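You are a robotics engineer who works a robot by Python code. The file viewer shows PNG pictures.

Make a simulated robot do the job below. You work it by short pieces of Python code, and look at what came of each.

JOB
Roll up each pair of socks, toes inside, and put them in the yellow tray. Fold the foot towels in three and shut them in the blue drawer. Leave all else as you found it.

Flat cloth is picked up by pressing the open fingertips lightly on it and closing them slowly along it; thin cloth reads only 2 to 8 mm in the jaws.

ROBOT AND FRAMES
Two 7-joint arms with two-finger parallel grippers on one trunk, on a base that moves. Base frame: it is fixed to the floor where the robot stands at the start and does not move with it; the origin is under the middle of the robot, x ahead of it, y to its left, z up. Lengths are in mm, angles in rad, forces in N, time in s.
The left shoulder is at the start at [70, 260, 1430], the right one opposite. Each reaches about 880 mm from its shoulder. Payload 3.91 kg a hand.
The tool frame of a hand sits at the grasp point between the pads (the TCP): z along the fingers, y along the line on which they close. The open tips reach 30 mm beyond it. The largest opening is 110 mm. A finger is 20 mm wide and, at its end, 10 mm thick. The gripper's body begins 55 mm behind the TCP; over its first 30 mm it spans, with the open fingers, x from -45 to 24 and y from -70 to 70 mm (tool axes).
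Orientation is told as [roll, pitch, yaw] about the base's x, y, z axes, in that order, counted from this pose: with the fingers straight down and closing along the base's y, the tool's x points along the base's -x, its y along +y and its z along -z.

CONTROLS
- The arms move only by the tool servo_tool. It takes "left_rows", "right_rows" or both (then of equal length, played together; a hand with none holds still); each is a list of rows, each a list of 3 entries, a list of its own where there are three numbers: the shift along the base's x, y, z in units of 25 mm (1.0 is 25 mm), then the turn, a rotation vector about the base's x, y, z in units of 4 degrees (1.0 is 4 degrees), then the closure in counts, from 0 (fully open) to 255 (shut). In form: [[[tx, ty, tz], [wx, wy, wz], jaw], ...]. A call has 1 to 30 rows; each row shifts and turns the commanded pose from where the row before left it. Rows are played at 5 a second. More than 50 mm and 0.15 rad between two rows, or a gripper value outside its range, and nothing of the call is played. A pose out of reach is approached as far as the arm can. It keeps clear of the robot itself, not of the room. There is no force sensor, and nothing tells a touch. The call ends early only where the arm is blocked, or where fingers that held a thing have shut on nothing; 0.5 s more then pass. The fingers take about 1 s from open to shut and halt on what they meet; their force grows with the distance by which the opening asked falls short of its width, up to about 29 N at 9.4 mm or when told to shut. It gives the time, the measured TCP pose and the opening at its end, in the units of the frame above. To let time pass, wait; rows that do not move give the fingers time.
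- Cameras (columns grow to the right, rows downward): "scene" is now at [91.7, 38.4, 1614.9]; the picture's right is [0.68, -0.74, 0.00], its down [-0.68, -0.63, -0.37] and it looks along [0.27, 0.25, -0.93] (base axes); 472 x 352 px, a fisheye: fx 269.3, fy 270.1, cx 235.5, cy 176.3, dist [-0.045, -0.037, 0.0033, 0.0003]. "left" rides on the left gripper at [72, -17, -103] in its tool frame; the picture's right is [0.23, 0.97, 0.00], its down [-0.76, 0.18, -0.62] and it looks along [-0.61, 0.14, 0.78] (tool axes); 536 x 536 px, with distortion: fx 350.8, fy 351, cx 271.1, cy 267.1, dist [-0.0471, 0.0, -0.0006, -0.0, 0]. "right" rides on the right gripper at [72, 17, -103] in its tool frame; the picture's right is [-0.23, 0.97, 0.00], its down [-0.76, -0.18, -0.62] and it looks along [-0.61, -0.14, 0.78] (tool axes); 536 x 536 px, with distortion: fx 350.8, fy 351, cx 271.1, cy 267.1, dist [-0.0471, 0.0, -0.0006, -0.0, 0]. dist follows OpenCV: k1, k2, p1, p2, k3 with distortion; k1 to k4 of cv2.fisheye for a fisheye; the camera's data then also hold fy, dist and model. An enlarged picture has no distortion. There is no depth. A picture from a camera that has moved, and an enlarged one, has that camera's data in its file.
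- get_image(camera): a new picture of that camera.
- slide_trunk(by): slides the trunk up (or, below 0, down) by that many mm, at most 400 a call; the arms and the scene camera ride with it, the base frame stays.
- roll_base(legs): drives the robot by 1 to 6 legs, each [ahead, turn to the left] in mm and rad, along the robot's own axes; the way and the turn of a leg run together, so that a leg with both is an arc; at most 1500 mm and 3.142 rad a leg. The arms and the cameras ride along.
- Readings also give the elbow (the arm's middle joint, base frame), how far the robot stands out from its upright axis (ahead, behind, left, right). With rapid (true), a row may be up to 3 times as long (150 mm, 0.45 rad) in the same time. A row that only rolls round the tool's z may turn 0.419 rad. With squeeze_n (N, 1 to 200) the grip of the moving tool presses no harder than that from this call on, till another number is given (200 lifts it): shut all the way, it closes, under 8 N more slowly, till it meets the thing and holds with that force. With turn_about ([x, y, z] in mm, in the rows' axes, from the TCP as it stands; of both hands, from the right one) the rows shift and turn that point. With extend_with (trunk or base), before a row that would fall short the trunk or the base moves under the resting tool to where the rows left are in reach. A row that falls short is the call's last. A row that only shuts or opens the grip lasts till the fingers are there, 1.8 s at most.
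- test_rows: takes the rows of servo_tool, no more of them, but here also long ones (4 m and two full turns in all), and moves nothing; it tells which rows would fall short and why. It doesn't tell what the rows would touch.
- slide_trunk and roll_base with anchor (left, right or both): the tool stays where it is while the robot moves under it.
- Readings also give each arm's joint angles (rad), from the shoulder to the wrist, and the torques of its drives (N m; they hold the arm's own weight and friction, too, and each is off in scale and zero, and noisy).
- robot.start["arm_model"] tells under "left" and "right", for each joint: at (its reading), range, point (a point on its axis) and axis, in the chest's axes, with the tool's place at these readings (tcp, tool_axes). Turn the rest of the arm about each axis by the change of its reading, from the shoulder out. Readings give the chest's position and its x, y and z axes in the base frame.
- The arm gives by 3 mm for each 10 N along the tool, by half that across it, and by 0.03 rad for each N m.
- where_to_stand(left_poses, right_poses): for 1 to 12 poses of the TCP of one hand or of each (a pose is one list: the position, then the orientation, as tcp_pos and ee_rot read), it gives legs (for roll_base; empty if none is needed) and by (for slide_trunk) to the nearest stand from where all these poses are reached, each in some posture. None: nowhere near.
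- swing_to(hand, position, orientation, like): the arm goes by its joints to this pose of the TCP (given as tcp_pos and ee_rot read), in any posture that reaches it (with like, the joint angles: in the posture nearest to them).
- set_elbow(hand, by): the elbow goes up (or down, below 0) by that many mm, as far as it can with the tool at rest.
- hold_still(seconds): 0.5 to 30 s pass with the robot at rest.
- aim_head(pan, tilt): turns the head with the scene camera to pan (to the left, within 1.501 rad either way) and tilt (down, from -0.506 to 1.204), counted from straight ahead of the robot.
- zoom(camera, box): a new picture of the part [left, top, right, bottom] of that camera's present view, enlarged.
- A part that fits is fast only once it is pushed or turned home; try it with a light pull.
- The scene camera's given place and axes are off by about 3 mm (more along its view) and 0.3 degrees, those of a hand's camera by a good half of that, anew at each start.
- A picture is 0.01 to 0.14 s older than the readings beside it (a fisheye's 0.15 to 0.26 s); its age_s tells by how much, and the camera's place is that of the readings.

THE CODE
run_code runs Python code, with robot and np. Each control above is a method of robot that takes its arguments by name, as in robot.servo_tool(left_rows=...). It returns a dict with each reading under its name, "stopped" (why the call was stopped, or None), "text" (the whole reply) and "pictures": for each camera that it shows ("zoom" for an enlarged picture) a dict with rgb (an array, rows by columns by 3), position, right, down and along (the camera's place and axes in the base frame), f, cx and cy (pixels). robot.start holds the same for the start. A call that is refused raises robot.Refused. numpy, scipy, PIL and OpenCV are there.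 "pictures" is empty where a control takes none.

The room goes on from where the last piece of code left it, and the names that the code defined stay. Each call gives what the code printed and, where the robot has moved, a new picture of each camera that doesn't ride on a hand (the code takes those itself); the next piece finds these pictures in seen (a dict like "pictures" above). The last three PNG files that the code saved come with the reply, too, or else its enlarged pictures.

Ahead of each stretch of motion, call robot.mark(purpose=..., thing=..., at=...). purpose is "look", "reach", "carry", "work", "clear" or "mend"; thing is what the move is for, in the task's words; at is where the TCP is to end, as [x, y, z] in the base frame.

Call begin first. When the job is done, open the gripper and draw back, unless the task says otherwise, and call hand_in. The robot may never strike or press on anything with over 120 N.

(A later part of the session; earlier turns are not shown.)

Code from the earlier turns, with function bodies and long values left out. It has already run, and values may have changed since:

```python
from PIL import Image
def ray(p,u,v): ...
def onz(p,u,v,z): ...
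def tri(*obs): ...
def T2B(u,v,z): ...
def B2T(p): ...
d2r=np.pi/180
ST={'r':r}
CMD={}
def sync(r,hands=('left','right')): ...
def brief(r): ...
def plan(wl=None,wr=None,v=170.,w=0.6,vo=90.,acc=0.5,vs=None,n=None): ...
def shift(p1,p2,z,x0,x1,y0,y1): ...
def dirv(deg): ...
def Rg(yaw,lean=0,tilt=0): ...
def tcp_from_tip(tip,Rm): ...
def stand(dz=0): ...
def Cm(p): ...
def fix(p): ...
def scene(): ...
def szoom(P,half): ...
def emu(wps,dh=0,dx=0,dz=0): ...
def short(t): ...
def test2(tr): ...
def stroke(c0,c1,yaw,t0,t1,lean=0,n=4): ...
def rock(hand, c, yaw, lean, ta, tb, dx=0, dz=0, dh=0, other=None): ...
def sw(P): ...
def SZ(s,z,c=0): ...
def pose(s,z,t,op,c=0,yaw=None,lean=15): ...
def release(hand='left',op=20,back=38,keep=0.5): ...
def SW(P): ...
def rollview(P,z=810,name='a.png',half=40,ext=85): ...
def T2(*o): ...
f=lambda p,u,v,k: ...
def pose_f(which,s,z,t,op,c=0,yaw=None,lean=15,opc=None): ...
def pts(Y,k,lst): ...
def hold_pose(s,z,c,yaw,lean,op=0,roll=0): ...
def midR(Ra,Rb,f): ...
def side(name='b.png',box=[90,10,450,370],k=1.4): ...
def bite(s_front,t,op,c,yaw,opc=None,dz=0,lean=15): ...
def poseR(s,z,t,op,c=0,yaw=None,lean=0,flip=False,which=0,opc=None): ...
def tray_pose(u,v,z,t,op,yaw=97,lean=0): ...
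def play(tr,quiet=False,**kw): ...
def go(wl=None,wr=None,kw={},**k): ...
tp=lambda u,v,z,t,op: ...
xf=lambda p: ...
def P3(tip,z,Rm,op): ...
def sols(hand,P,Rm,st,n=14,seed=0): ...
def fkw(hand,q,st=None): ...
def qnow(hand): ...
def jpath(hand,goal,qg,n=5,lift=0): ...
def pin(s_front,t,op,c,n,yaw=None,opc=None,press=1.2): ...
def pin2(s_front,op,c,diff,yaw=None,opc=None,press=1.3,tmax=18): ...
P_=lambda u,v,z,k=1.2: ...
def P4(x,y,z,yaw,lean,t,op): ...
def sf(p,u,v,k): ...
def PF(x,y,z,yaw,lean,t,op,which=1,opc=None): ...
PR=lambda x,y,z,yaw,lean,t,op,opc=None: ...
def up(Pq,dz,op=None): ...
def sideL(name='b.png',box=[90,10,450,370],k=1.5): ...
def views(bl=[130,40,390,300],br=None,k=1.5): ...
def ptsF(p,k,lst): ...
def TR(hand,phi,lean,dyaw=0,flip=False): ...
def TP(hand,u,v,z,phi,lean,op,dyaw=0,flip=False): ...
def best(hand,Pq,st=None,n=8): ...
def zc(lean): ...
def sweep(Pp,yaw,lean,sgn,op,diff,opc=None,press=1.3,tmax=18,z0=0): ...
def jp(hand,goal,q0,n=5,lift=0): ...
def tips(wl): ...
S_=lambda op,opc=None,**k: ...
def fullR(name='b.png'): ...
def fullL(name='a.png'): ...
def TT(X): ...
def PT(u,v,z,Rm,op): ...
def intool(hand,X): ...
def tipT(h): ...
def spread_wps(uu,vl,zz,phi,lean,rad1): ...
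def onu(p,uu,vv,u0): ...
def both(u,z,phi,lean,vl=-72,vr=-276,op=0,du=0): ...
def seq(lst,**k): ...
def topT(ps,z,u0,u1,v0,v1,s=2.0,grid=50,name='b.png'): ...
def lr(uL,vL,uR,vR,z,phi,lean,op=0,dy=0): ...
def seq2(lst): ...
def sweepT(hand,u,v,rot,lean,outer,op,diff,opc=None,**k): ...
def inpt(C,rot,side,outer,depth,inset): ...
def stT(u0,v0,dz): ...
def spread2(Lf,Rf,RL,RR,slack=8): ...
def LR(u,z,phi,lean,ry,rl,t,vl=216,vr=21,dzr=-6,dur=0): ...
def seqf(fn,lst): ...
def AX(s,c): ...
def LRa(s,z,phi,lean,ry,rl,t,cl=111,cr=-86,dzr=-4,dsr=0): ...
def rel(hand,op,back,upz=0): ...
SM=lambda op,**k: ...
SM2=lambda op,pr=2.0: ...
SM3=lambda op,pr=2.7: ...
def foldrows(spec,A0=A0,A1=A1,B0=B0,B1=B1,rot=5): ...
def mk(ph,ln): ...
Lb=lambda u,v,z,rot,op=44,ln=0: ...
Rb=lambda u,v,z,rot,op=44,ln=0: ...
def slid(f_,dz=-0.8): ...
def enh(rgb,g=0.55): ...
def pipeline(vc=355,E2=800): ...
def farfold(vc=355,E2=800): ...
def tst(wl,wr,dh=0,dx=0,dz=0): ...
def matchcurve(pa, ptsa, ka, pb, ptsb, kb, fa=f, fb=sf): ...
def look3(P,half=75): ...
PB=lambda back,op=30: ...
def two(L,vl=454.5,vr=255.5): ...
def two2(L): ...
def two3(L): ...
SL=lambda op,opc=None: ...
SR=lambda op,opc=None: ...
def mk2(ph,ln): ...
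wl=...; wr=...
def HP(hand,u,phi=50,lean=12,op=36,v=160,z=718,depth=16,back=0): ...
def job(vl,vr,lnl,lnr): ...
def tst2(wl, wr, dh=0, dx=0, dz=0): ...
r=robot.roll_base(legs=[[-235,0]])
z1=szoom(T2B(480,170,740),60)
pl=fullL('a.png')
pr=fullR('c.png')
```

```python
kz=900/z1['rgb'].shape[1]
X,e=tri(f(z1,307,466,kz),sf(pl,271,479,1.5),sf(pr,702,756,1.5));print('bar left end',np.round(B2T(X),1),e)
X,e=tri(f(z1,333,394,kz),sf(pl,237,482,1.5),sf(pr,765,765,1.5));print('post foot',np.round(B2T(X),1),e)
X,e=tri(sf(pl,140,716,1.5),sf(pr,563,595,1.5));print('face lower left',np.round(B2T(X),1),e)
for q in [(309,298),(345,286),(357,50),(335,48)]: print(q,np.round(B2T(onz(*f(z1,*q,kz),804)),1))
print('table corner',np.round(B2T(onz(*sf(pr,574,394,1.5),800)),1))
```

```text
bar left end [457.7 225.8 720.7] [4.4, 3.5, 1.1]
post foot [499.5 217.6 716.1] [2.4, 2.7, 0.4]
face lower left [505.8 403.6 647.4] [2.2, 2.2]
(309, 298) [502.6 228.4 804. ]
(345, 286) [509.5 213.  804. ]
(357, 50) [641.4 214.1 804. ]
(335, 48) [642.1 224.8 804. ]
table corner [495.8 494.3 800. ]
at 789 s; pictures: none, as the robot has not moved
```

```python
w_=[TP('right',340,190,810,38,17,36),HP('right',460,back=75,z=719,op=38),HP('right',460,back=45,z=719,op=38)]
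go(None,w_,vs=[190,150,90])
pr=fullR('a.png');pl=fullL('c.png')
z1=szoom(T2B(470,160,730),40);Image.fromarray(enh(z1['rgb'],0.7)).resize((900,900),Image.LANCZOS).save('b.png')
```

```text
t=793.5 rows 11 wall 4s | right p=[394.0, 195.6, 756.3] err=[-1.5 -0.1  0.2] op=38.6 q=[ 0.68  0.29 -2.01  1.54  0.78 -1.02 -0.33]
at 793 s; pictures: scene, a.png, c.png, b.png
```

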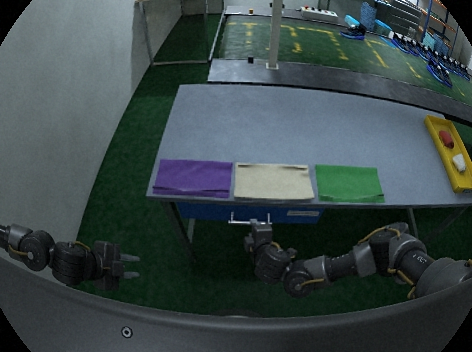

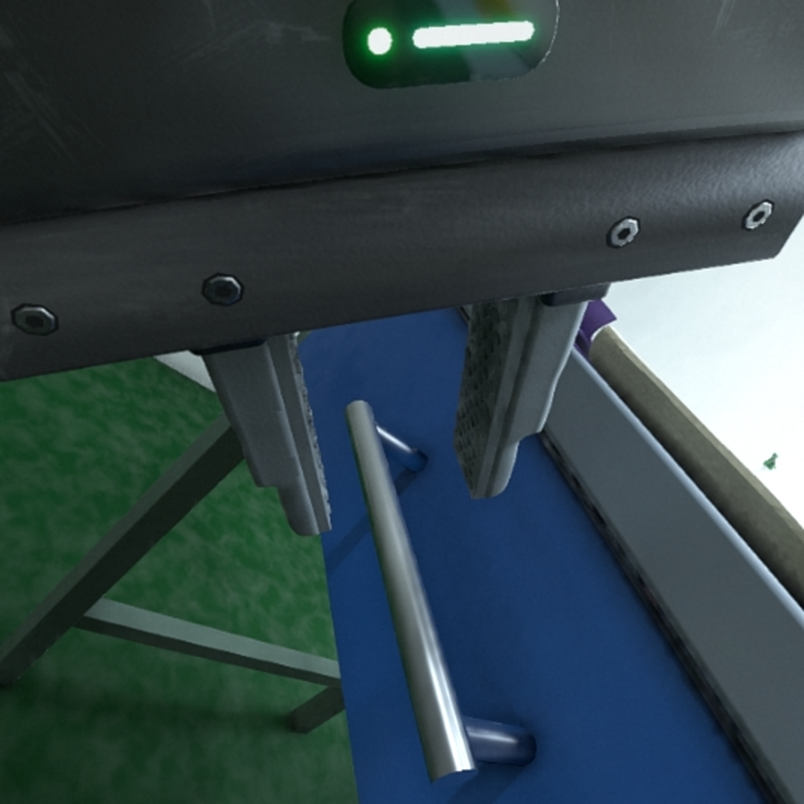

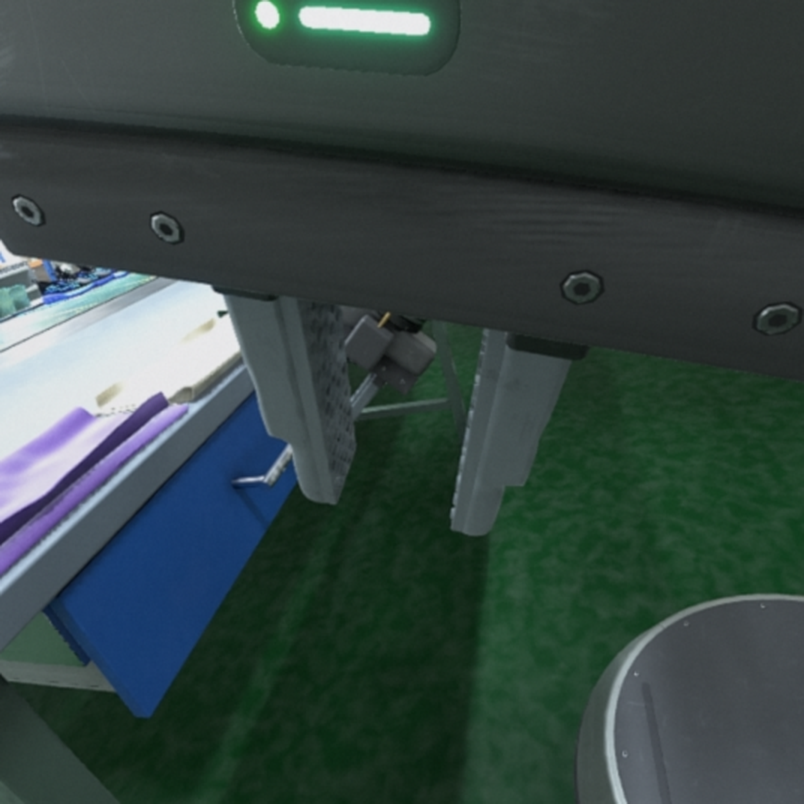

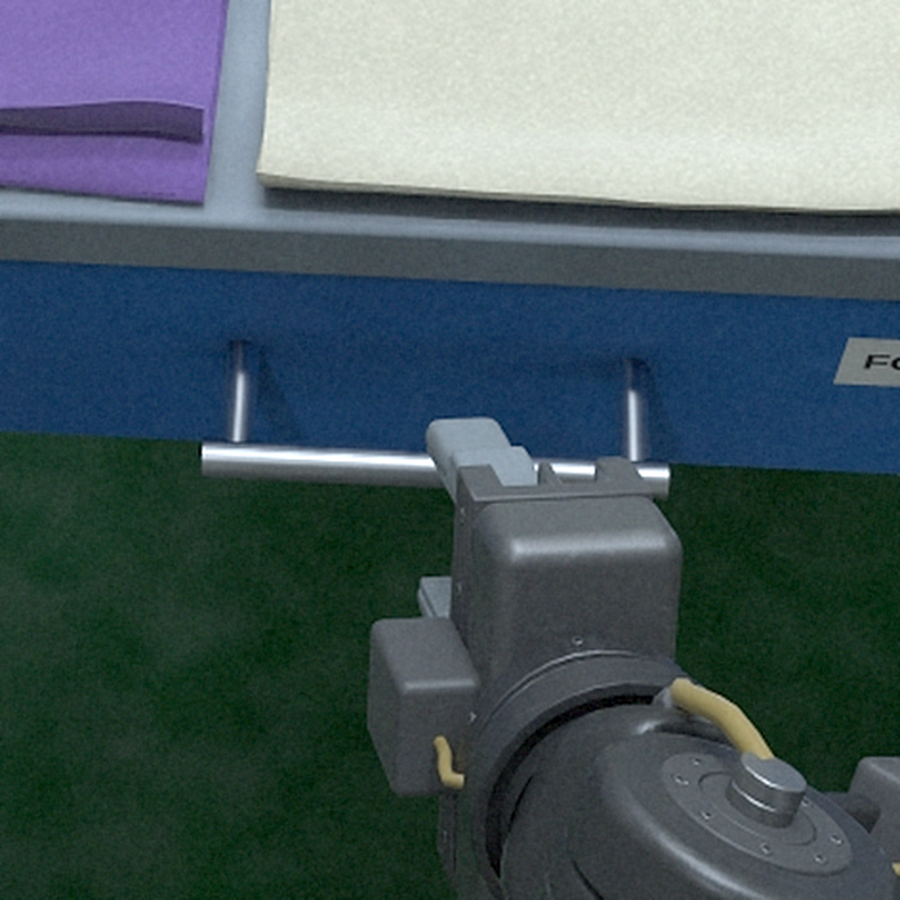

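```python
kz=900/z1['rgb'].shape[1]
Xa,e=tri(f(z1,202,459,kz),sf(pr,358,410,1.5),sf(pl,271,479,1.5));print('left end',np.round(B2T(Xa),1),e)
Xb,e=tri(f(z1,669,481,kz),sf(pr,452,773,1.5));print('right end',np.round(B2T(Xb),1),e)
X,e=tri(f(z1,637,368,kz),sf(pr,528,747,1.5));print('right post foot',np.round(B2T(X),1),e)
X,e=tri(f(z1,240,349,kz),sf(pr,420,461,1.5));print('left post foot',np.round(B2T(X),1),e)
```

```text
left end [456.8 225.5 719.6] [4.0, 1.9, 3.6]
right end [460.   89.  716.4] [0.9, 0.9]
right post foot [496.9  97.2 718.7] [0.1, 0.1]
left post foot [498.8 219.5 716.5] [0.4, 0.4]
at 793 s; pictures: none, as the robot has not moved
```

```python
H=lambda u,op=0,back=0,phi=50: HP('right',u,phi=phi,z=717.5,op=op,back=back,v=158,depth=17)
go(None,[H(459.5,32,14),H(459.5,30),H(459.5,0)],vs=[80,45,40],vo=45)
robot.mark(purpose='work',thing='blue drawer (pull open)',at=list(map(float,H(190)[0])))
go(None,[H(400)],v=70)
pr=fullR('a.png')
```

```text
t=796.3 rows 10 wall 3s | right p=[426.1, 206.5, 726.0] err=[-2.2 -0.7  0.3] op=11.8 q=[ 0.65  0.24 -1.91  1.35  0.59 -0.89 -0.21]
 t=798.1 rows 7 wall 2s | right p=[374.1, 200.5, 725.9] err=[4.8 0.3 0.2] op=11.8 q=[ 0.62  0.23 -2.06  1.43  0.85 -0.98 -0.33]
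at 798 s; pictures: scene, a.png
```

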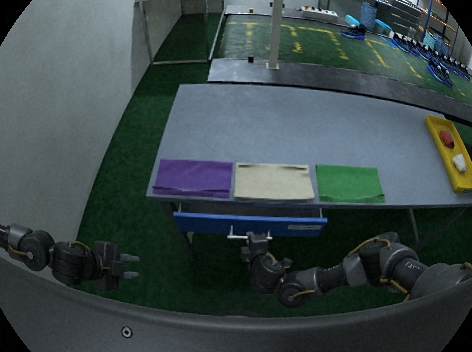

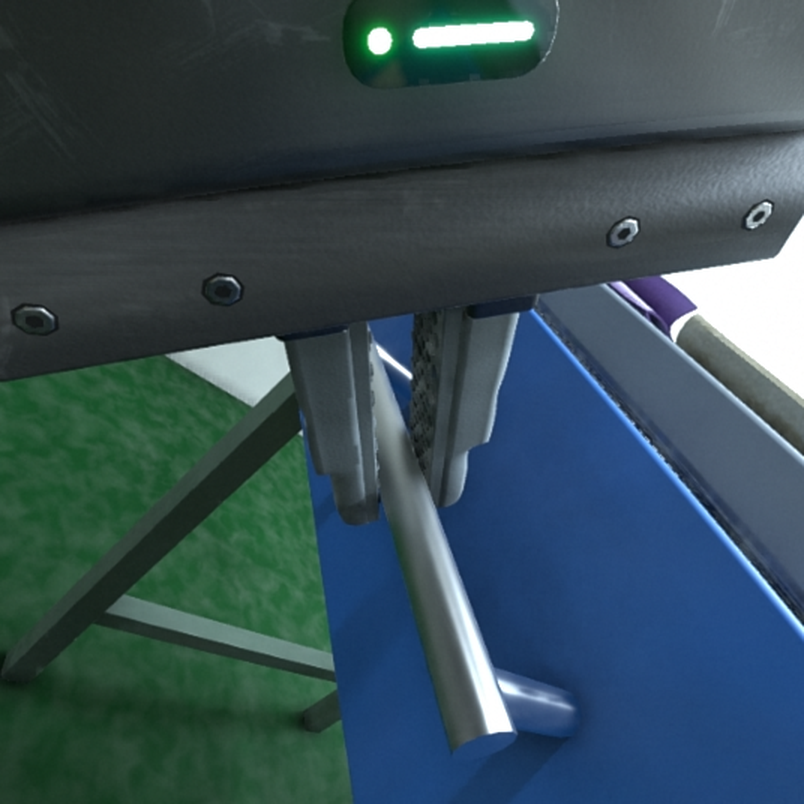

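```python
go(None,[H(270,phi=45)],v=110)
pr=fullR('a.png');pl=fullL('c.png')
z1=szoom(T2B(420,177,730),70);Image.fromarray(enh(z1['rgb'],0.7)).resize((900,900),Image.LANCZOS).save('b.png')
```

```text
t=800.4 rows 9 wall 3s | right p=[245.6, 185.5, 727.4] err=[4.7 0.6 0.9] op=11.8 q=[ 0.34  0.23 -2.02  1.59  1.31 -0.94 -0.86]
at 800 s; pictures: scene, a.png, c.png, b.png
```

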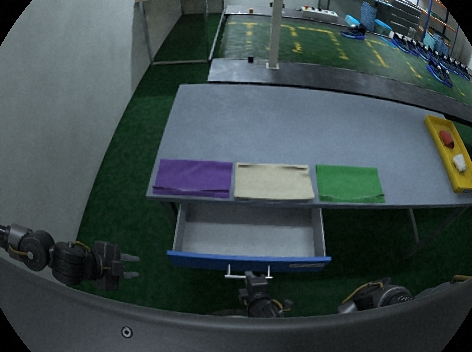

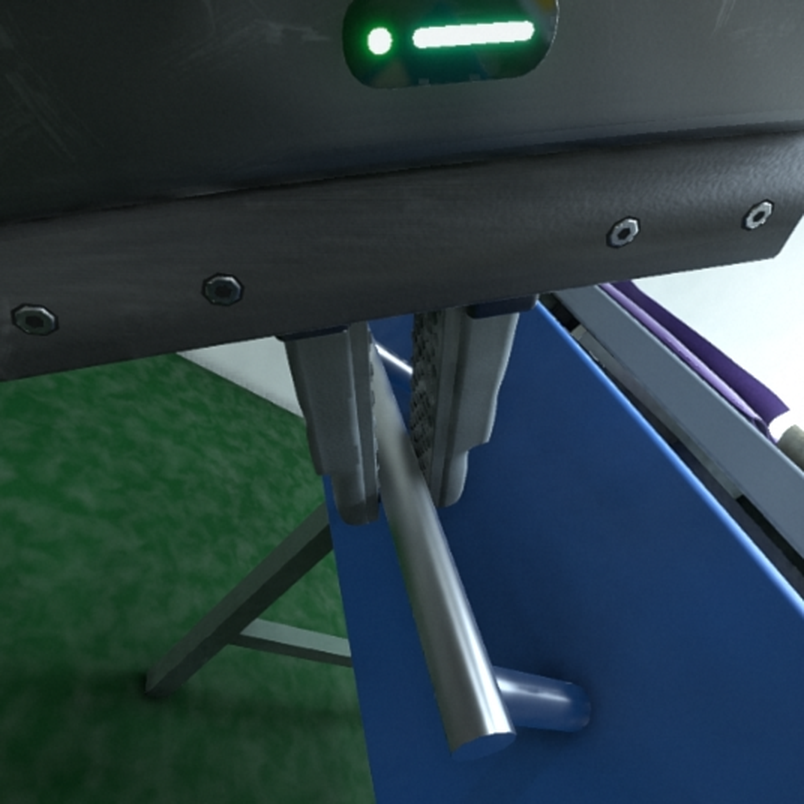

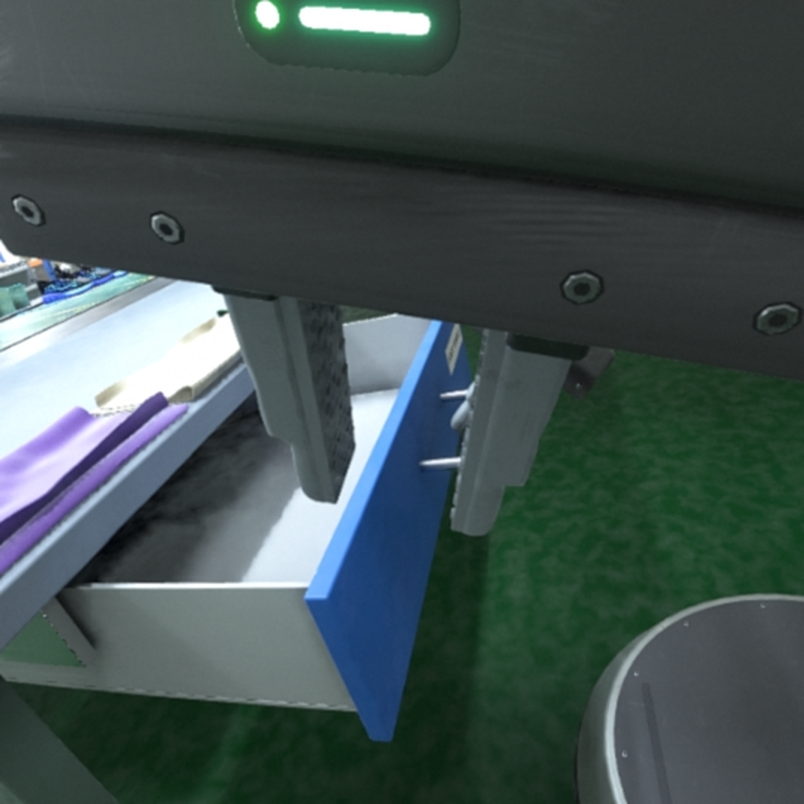

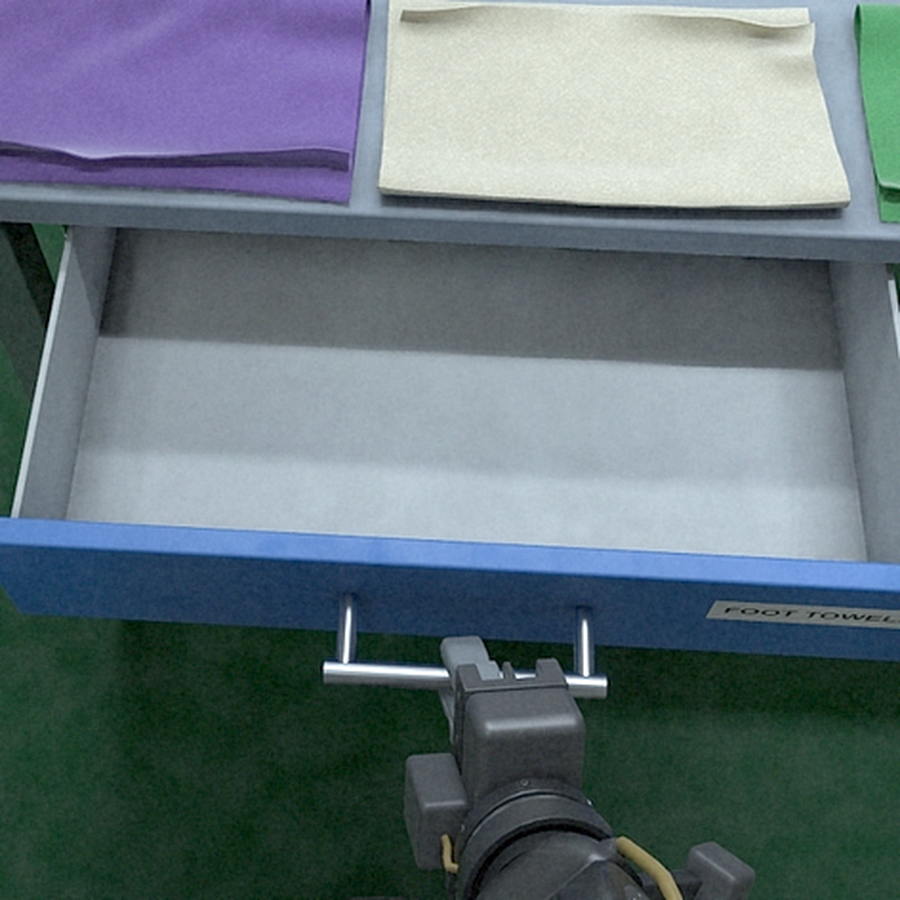

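```python
r=go(None,[H(228,phi=41)],v=60)
e=np.array(r['right_tcp_pos'])-CMD['right'][0]
if e[0]<7:
    r=go(None,[H(186,phi=37)],v=50)
pl=fullL('c.png')
z1=szoom(T2B(400,177,730),85);Image.fromarray(enh(z1['rgb'],0.7)).resize((900,900),Image.LANCZOS).save('b.png')
```

```text
t=802.2 rows 6 wall 2s | right p=[204.5, 180.7, 728.6] err=[4.7 0.6 1.5] op=11.8 q=[ 0.16  0.26 -1.84  1.67  1.3  -0.87 -1.05]
 t=804.0 rows 7 wall 2s | right p=[163.8, 176.0, 729.6] err=[5.  0.8 1.9] op=11.8 q=[-0.03  0.26 -1.66  1.74  1.24 -0.8  -1.2 ]
at 804 s; pictures: scene, c.png, b.png
```

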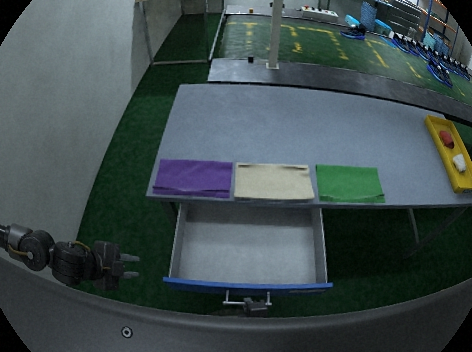

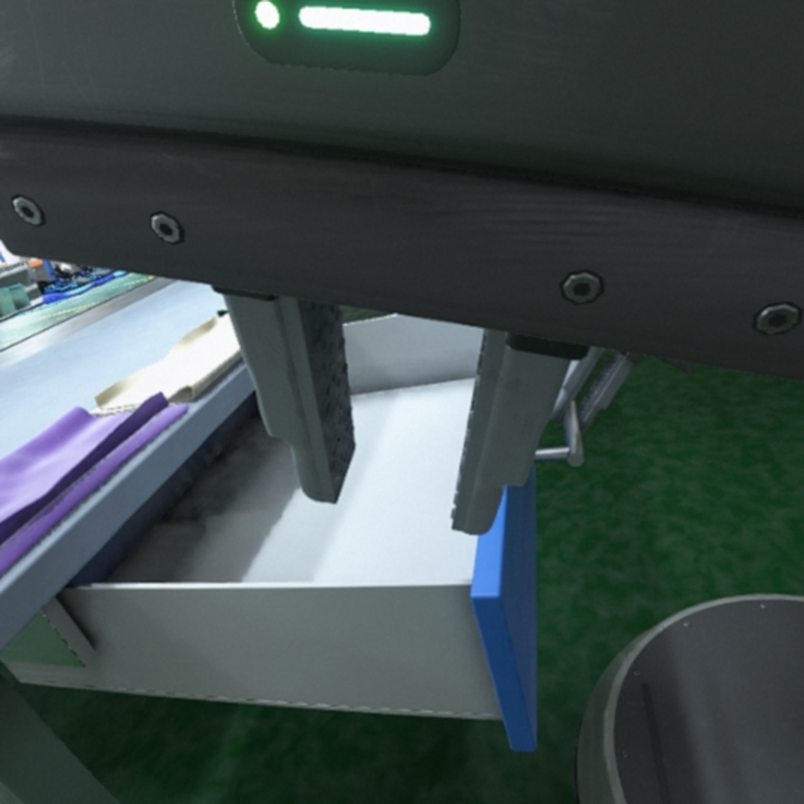

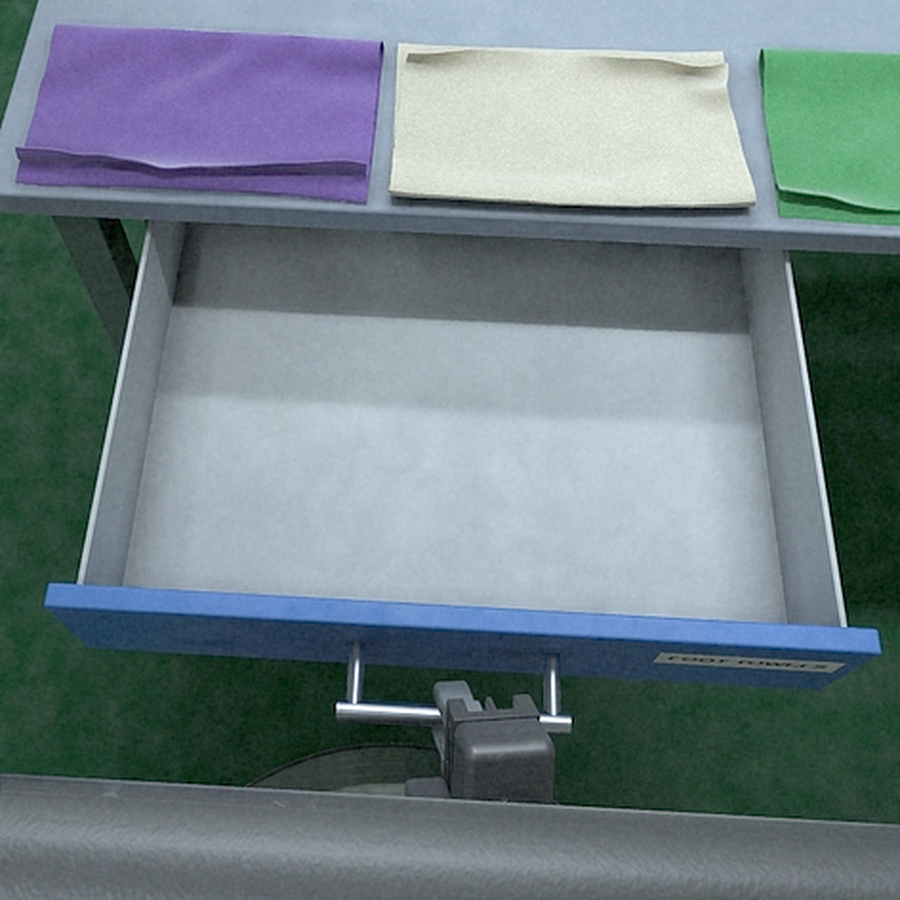

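```python
kz=900/z1['rgb'].shape[1]
X,e=tri(f(z1,47,606,kz),sf(pl,501,597,1.5));print('panel top front left',np.round(B2T(X),1),e)
X,e=tri(f(z1,50,583,kz),sf(pl,472,596,1.5));print('panel top rear left',np.round(B2T(X),1),e)
X,e=tri(f(z1,336,710,kz),sf(pl,575,459,1.5));print('bar left',np.round(B2T(X),1),e)
print('left wall top');matchcurve(z1,[(82,578),(100,480),(120,380),(140,275)],kz,pl,[(473,583),(300,585),(150,586),(70,587)],1.5)
print('right wall foot');matchcurve(z1,[(775,540),(765,450),(757,380)],kz,pl,[(475,378),(440,383),(400,389),(352,395)],1.5)
print('right wall top');matchcurve(z1,[(815,440),(800,330),(792,275)],kz,pl,[(480,327),(440,320),(400,314),(345,322)],1.5)
for z in (655,665): print(z,[np.round(B2T(onz(*f(z1,*q,kz),z))) for q in [(124,580),(150,420),(187,226),(786,622),(765,450),(741,250)]])
for z in (755,765): print(z,[np.round(B2T(onz(*f(z1,*q,kz),z))) for q in [(82,578),(146,235),(843,622),(790,265)]])
print([np.round(B2T(onz(*f(z1,*q,kz),772))) for q in [(877,629),(879,654)]])
```

```text
panel top front left [234.4 402.2 765.1] [1.3, 1.3]
panel top rear left [247.  402.7 766.6] [1.2, 1.2]
bar left [195.  229.3 715.3] [0.9, 0.9]
left wall top
(82, 578) [463. 583.] [253.9 386.7 757.7] [0.2, 0.2]
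(100, 480) [350. 584.] [312.9 386.9 758.9] [0.3, 0.3]
(120, 380) [242. 585.] [379.6 386.3 759. ] [0.3, 0.3]
(140, 275) [134. 586.] [457.4 386.5 759.5] [0.1, 0.1]
right wall foot
(775, 540) [460. 380.] [326.9 -67.1 654.7] [0.1, 0.1]
(765, 450) [414. 387.] [391.5 -68.7 653.8] [0.1, 0.1]
(757, 380) [378. 392.] [445.5 -69.6 653.9] [0.1, 0.1]
right wall top
(815, 440) [417. 317.] [364.7 -73.1 751.1] [0.2, 0.2]
(800, 330) [362. 319.] [437.5 -71.1 761.4] [0.3, 0.3]
(792, 275) [345. 322.] [469.8 -71.5 764.6] [7.4, 7.4]
655 [array([277., 385., 655.]), array([391., 386., 655.]), array([556., 383., 655.]), array([273., -67., 655.]), array([391., -68., 655.]), array([556., -70., 655.])]
665 [array([275., 382., 665.]), array([387., 384., 665.]), array([550., 381., 665.]), array([271., -64., 665.]), array([387., -65., 665.]), array([551., -67., 665.])]
755 [array([255., 387., 755.]), array([492., 389., 755.]), array([253., -71., 755.]), array([491., -74., 755.])]
765 [array([252., 385., 765.]), array([486., 386., 765.]), array([250., -68., 765.]), array([485., -70., 765.])]
[array([246., -85., 772.]), array([233., -83., 772.])]
at 804 s; pictures: none, as the robot has not moved
```

```python
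def UP(hand,u,v,z,phi,lean,op,opc=None,dyaw=0):
    """pose from the leading corner of the upper pad's tip at (u, z); v is the middle of the fingertip"""
    Rm=TR(hand,phi,lean,dyaw);eu=T2B(1,0,0)-T2B(0,0,0)
    dpl=eu*np.sin(phi*d2r)+np.array([0,0,-np.cos(phi*d2r)])
    yu=Rm[:,1]*np.sign(Rm[:,1]@(eu*np.cos(phi*d2r)+np.array([0,0,np.sin(phi*d2r)])))
    tip=T2B(u,v,z)-yu*op/2-dpl*9.3*abs(np.sin(lean*d2r))
    return (tcp_from_tip(tip,Rm),Rm,op if opc is None else opc)
def UP2(L,vl,vr,lnl,lnr,dul=0,dur=0):
    return [UP('left',x[0]+dul,vl,x[1],x[2],lnl,*x[3:]) for x in L],[UP('right',x[0]+dur,vr,x[1],x[2],lnr,*x[3:]) for x in L]
G=dict(vl=168,vr=18,lnl=14,lnr=10)
robot.mark(purpose='clear',thing='blue drawer (handle)',at=list(map(float,H(190,30,45,37)[0])))
go(None,[H(190,30,0,37),H(190,32,40,37)],vs=[30,80],vo=50)
a,b=UP2([(528,850,28,50),(533.5,822,28,50)],**G)
wl=[TP('left',280,420,875,21,21,34),TP('left',400,300,880,25,17,44)]+a
wr=[TP('right',185,130,825,32,13,34),TP('right',340,70,850,30,11,44)]+b
tr=plan(wl,wr,vs=[170,220,200,80]);print(len(tr['left']),test2(tr))
robot.mark(purpose='reach',thing='folded beige foot towel (near edge)',at=list(map(float,wl[-1][0])))
go(wl,wr,vs=[170,220,200,80])
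pl=fullL('a.png');pr=fullR('b.png')
```

```text
t=806.2 rows 8 wall 3s | right p=[138.3, 164.3, 759.0] err=[-2.1 -0.4  0.1] op=30.9 q=[-0.22  0.27 -1.47  1.89  1.24 -0.73 -1.46]
17 row 7, 8, 9, 10, 11, 12, 13 (row 7: the arm would meet the robot's body; short by 21.0 mm and 0.0 rad; another posture of the arm 
TEST FAILED row 7, 8, 9, 10, 11, 12, 13 (row 7: the arm would meet the robot's body; short by 21.0 mm and 0.0 rad; another posture of the arm 
Traceback (most recent call last):
  File "code294", line 18, in <module>
    go(wl,wr,vs=[170,220,200,80])
    ~~^^^^^^^^^^^^^^^^^^^^^^^^^^^
  File "code68", line 13, in go
    if s!='OK': print('TEST FAILED',s);raise RuntimeError('test failed: '+s)
                                       ^^^^^^^^^^^^^^^^^^^^^^^^^^^^^^^^^^^^^
RuntimeError: test failed: row 7, 8, 9, 10, 11, 12, 13 (row 7: the arm would meet the robot's body; short by 21.0 mm and 0.0 rad; another posture of the arm
at 806 s; pictures: scene
```

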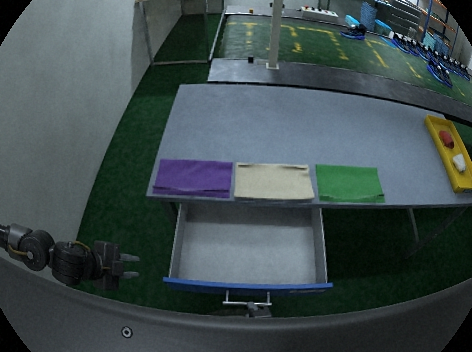

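```python
print(ST['r']['right_elbow'],ST['r']['left_elbow'],tipT('right'))
print('L',test2(plan(wl,None))[:150])
for mids in ([TP('right',185,130,825,32,13,34),TP('right',340,70,850,30,11,44)],
             [TP('right',200,100,810,40,18,34),TP('right',350,30,835,40,18,44)],
             [TP('right',195,70,810,32,22,34),TP('right',350,0,835,32,20,44)],
             [TP('right',200,130,805,45,20,34),TP('right',360,60,820,45,20,44)],
             [TP('right',190,40,805,25,15,34),TP('right',340,-20,835,25,15,44)]):
    print(test2(plan(None,mids+b))[:150])
```

```text
[-31.0, -148.0, 943.0] [47.0, 810.0, 1215.0] [176.46 153.22 735.47]
L OK
row 7, 8, 9, 10, 11, 12, 13, 14 (row 7: the arm would meet the robot's body; short by 21.0 mm and 0.0 rad; another posture of the 
OK
OK
OK
OK
at 806 s; pictures: scene
```

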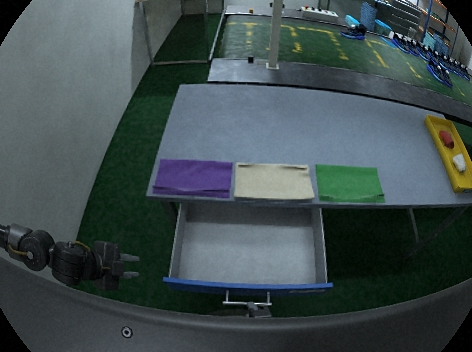

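```python
wr=[TP('right',198,100,812,40,18,34),TP('right',350,30,840,40,18,44)]+b
tr=plan(wl,wr,vs=[170,220,200,80]);print(len(tr['left']),test2(tr))
go(wl,wr,vs=[170,220,200,80])
pl=fullL('a.png');pr=fullR('b.png')
```

```text
17 OK
 t=810.1 rows 17 wall 4s | left p=[470.9, 232.1, 838.8] err=[-1.7 -0.4  0.8] op=49.6 q=[ 1.31  0.08 -2.08  1.52 -0.64 -0.66  1.21] | right p=[490.8, 70.5, 837.7] err=[-1.  -0.7 -0.1] op=48.9 q=[ 0.85  0.62 -1.34  1.73 -0.8  -0.82  0.53]
at 810 s; pictures: scene, a.png, b.png
```

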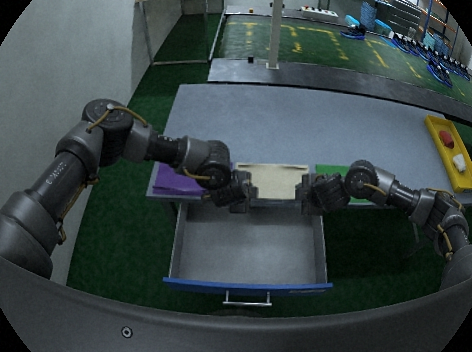

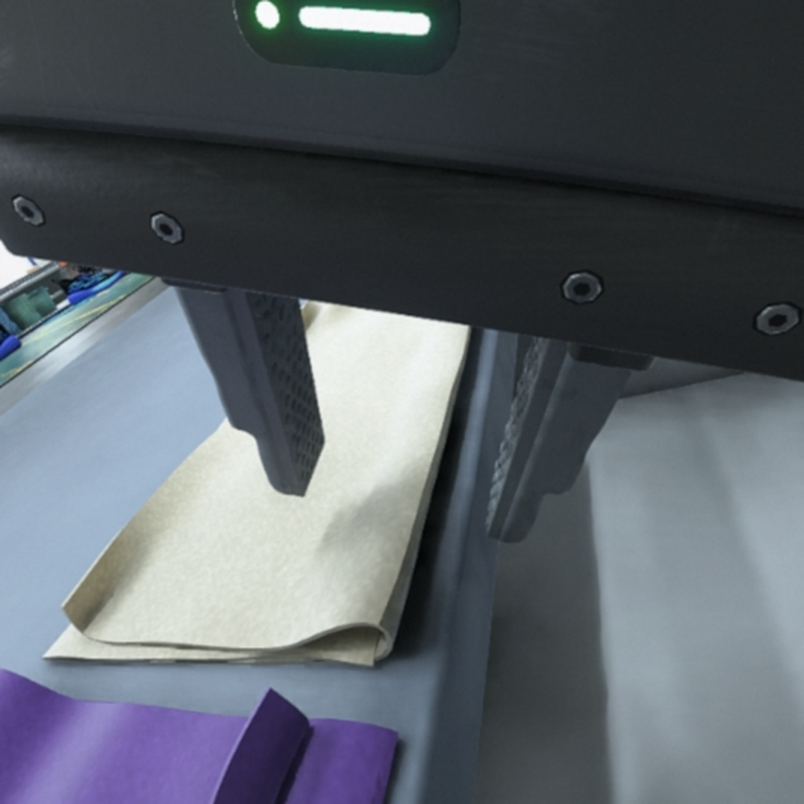

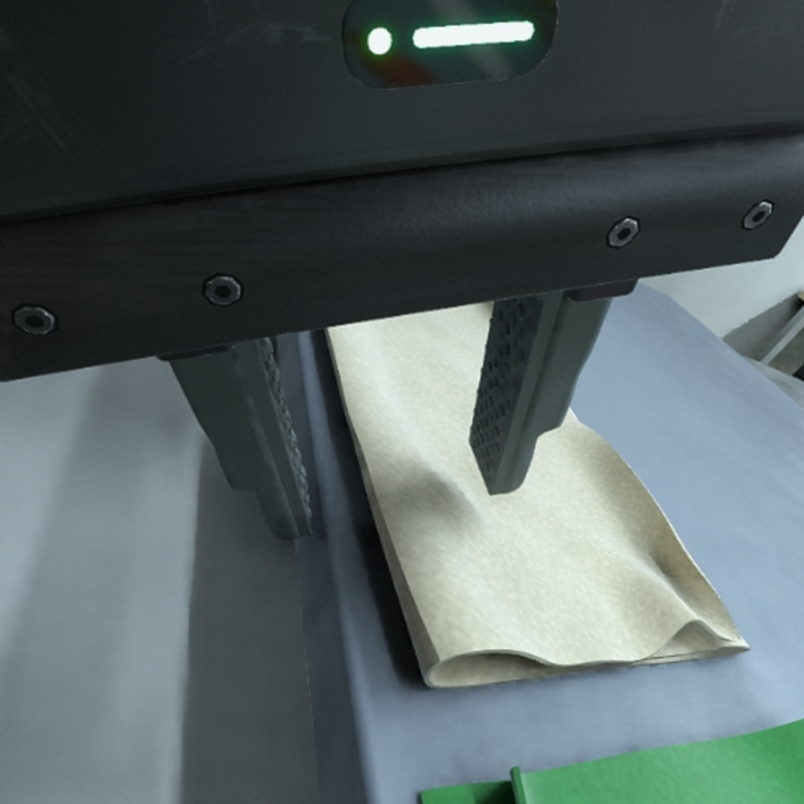

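```python
print('L top edge',[np.round(B2T(onz(*sf(pl,*q,1.5),800)),1) for q in [(483,400),(455,600),(425,780)]])
print('L low edge',[np.round(B2T(onz(*sf(pl,*q,1.5),770)),1) for q in [(494,600),(479,780)]])
print('R top edge',[np.round(B2T(onz(*sf(pr,*q,1.5),800)),1) for q in [(330,560),(350,680),(368,790)]])
print('R low edge',[np.round(B2T(onz(*sf(pr,*q,1.5),770)),1) for q in [(303,600),(320,790)]])
print('L packet',[np.round(B2T(onz(*sf(pl,*q,1.5),806)),1) for q in [(392,640),(425,510),(455,400)]])
print('R packet',[np.round(B2T(onz(*sf(pr,*q,1.5),806)),1) for q in [(423,675),(375,520),(345,410)]])
```

```text
L top edge [array([492.5, 113.6, 800. ]), array([491.6, 197.1, 800. ]), array([491.9, 236.2, 800. ])]
L low edge [array([493.3, 176.6, 770. ]), array([492.8, 225.1, 770. ])]
R top edge [array([492.1,  -0.2, 800. ]), array([492.4, -31.2, 800. ]), array([492.5, -52.4, 800. ])]
R low edge [array([495.6,   6.2, 770. ]), array([494.7, -43.9, 770. ])]
L packet [array([502.6, 210.8, 806. ]), array([502.1, 171.3, 806. ]), array([500.5, 118.6, 806. ])]
R packet [array([507.4, -33.3, 806. ]), array([504.7,   9.8, 806. ]), array([503.2,  56.6, 806. ])]
at 810 s; pictures: none, as the robot has not moved
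```

```python
wl,wr=UP2([(533,808,27,50),(533,802.0,27,50)],dur=1.5,**G)
go(wl,wr,vs=[45,14])
robot.mark(purpose='work',thing='folded beige foot towel (draw its edge over the table edge)',at=list(map(float,UP('left',498,168,802,52,14,50)[0])))
wl,wr=UP2([(521,802.0,35,50),(509,802.0,44,50),(499,802.0,52,50)],dur=0.5,**G)
go(wl,wr,v=45,w=0.35)
pl=fullL('a.png');pr=fullR('b.png')
```

```text
t=811.6 rows 7 wall 7s | left p=[470.1, 231.6, 819.7] err=[-2.3 -0.9  1.1] op=49.6 q=[ 1.27  0.07 -2.09  1.46 -0.6  -0.63  1.17] | right p=[491.9, 70.8, 820.1] err=[-1.2 -0.5  1.7] op=48.9 q=[ 0.83  0.6  -1.35  1.67 -0.76 -0.8   0.49]
 t=813.8 rows 9 wall 16s | left p=[432.6, 227.3, 802.3] err=[-2.5 -0.8  0.7] op=49.8 q=[ 1.21 -0.05 -2.48  1.57 -0.06 -1.21  1.  ] | right p=[453.6, 66.5, 803.1] err=[-1.3 -0.3  1.6] op=49.4 q=[ 0.68  0.64 -1.8   1.76  0.65 -0.89 -0.4 ]
at 814 s; pictures: scene, a.png, b.png
```

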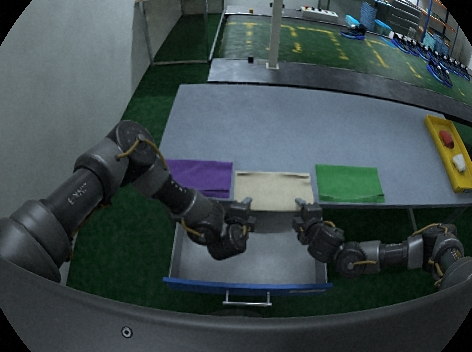

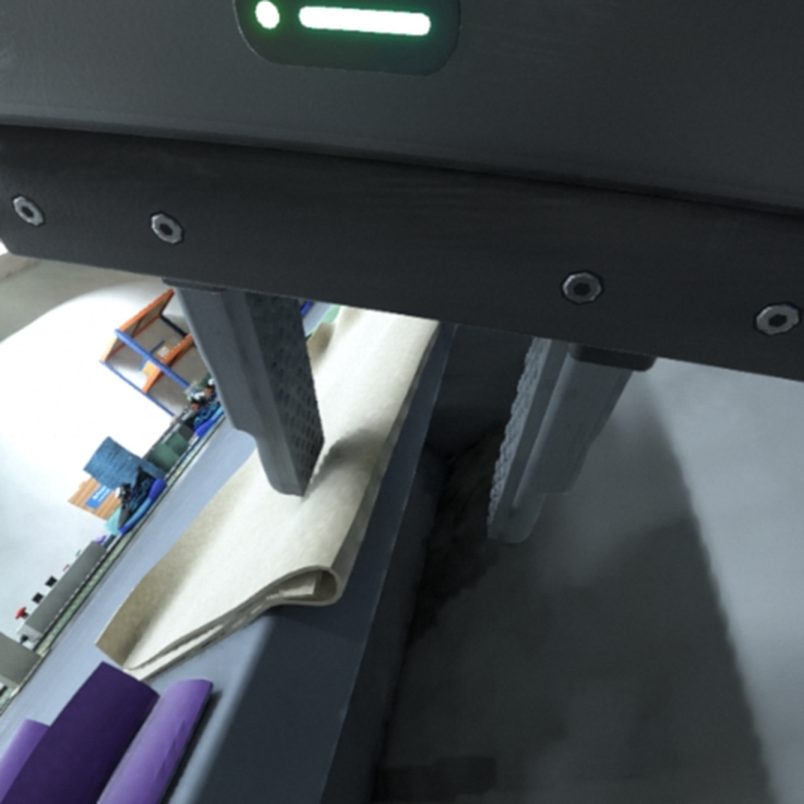

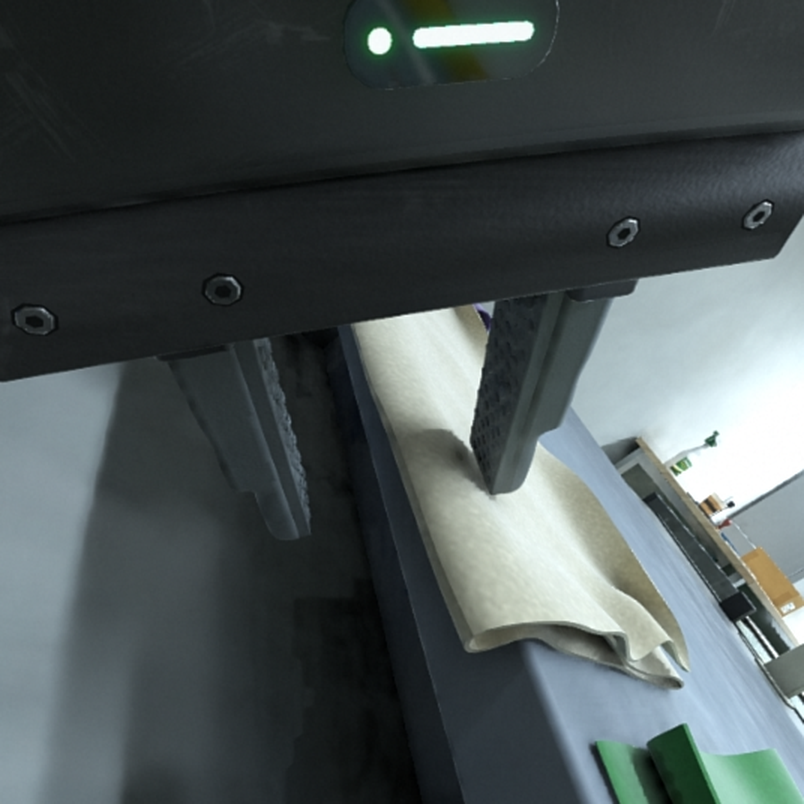

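```python
def onv(p,uu,vv,v0):
    o,d=ray(p,uu,vv);o2=B2T(o);d2=B2T(o+d)-o2;return o2+d2*(v0-o2[1])/d2[1]
print('L',[np.round(onv(*sf(pl,*q,1.5),212),1) for q in [(340,587),(325,605),(315,567),(270,604),(132,675)]])
print('R',[np.round(onv(*sf(pr,*q,1.5),-37),1) for q in [(466,648),(525,641),(500,625)]])
z1=szoom(T2B(560,90,800),50);topT([z1],803,440,680,-80,260,2.6,20,'c.png')
```

```text
L [array([469.1, 212. , 796. ]), array([477.7, 212. , 793.7]), array([468.3, 212. , 803.1]), array([489.9, 212. , 800.9]), array([575.1, 212. , 803.8])]
R [array([472.2, -37. , 796.2]), array([483.5, -37. , 803.9]), array([470.9, -37. , 805.3])]
at 814 s; pictures: c.png
```

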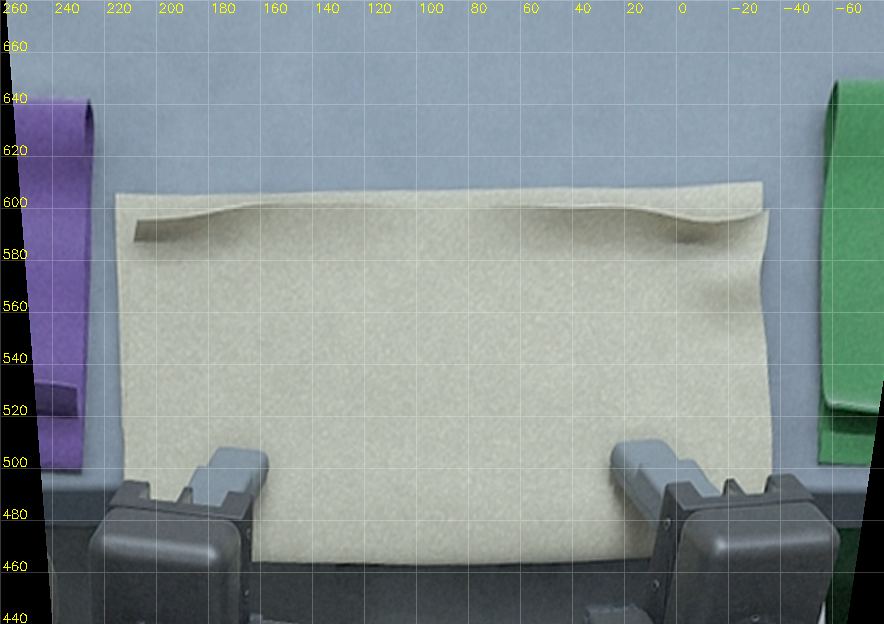

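```python
wl,wr=UP2([(497,802.3,54,38),(495.5,802.8,56,26),(494.5,803.5,56,14),(493.5,805,56,5,0)],dur=-1,**G)
robot.mark(purpose='work',thing='folded beige foot towel (grip the near edge)',at=list(map(float,wl[-1][0])))
go(wl,wr,v=40,vo=30)
pl=fullL('a.png');pr=fullR('b.png')
```

```text
t=821.2 rows 11 wall 35s | left p=[440.3, 228.5, 821.3] err=[-1.9 -0.4  0.8] op=2.9 q=[ 1.25 -0.07 -2.51  1.6  -0.02 -1.28  1.  ] | right p=[459.1, 67.4, 820.2] err=[-1.4 -0.1 -0.2] op=8.4 q=[ 0.68  0.64 -1.81  1.78  0.78 -0.87 -0.52]
at 821 s; pictures: scene, a.png, b.png
```

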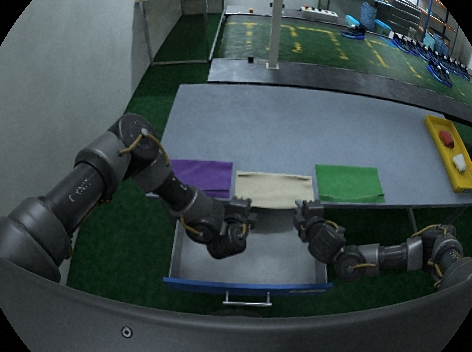

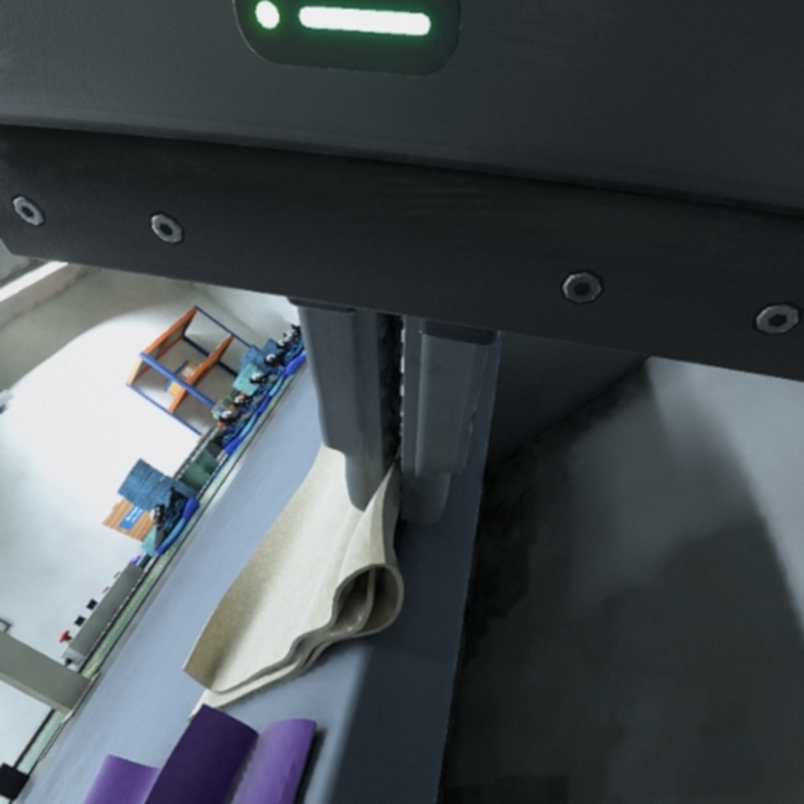

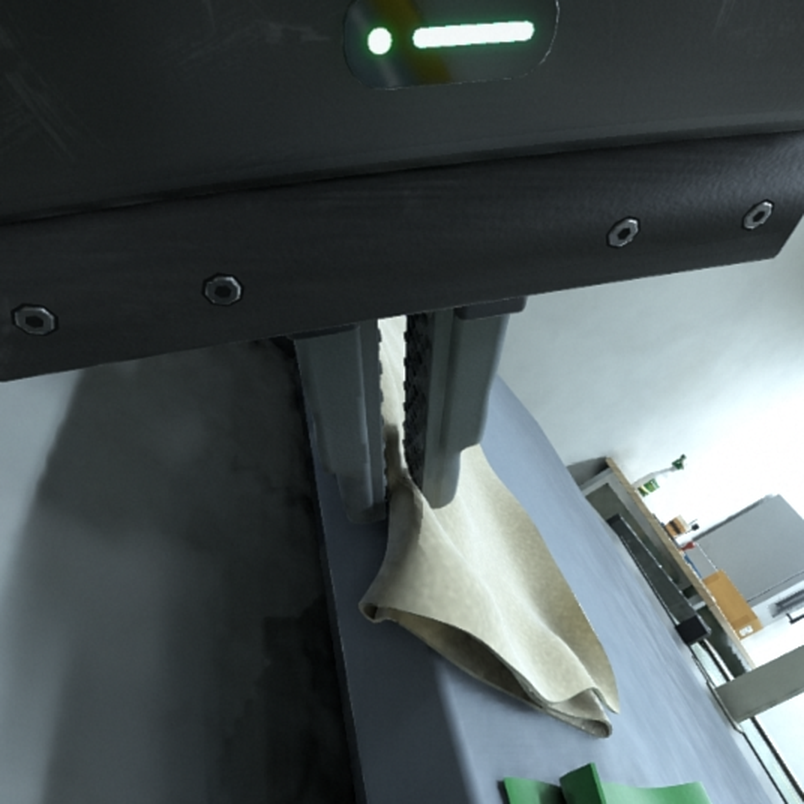

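```python
a_=side('a.png',[190,100,350,260],1.6);b_=sideL('b.png',[190,100,350,260],1.6)
print(robot.get_image(camera='right')['text'][:300])
z1=szoom(T2B(520,90,800),45);Image.fromarray(z1['rgb']).resize((900,900),Image.LANCZOS).save('c.png')
```

```text
taken
at 821 s; pictures: a.png, b.png, c.png
```

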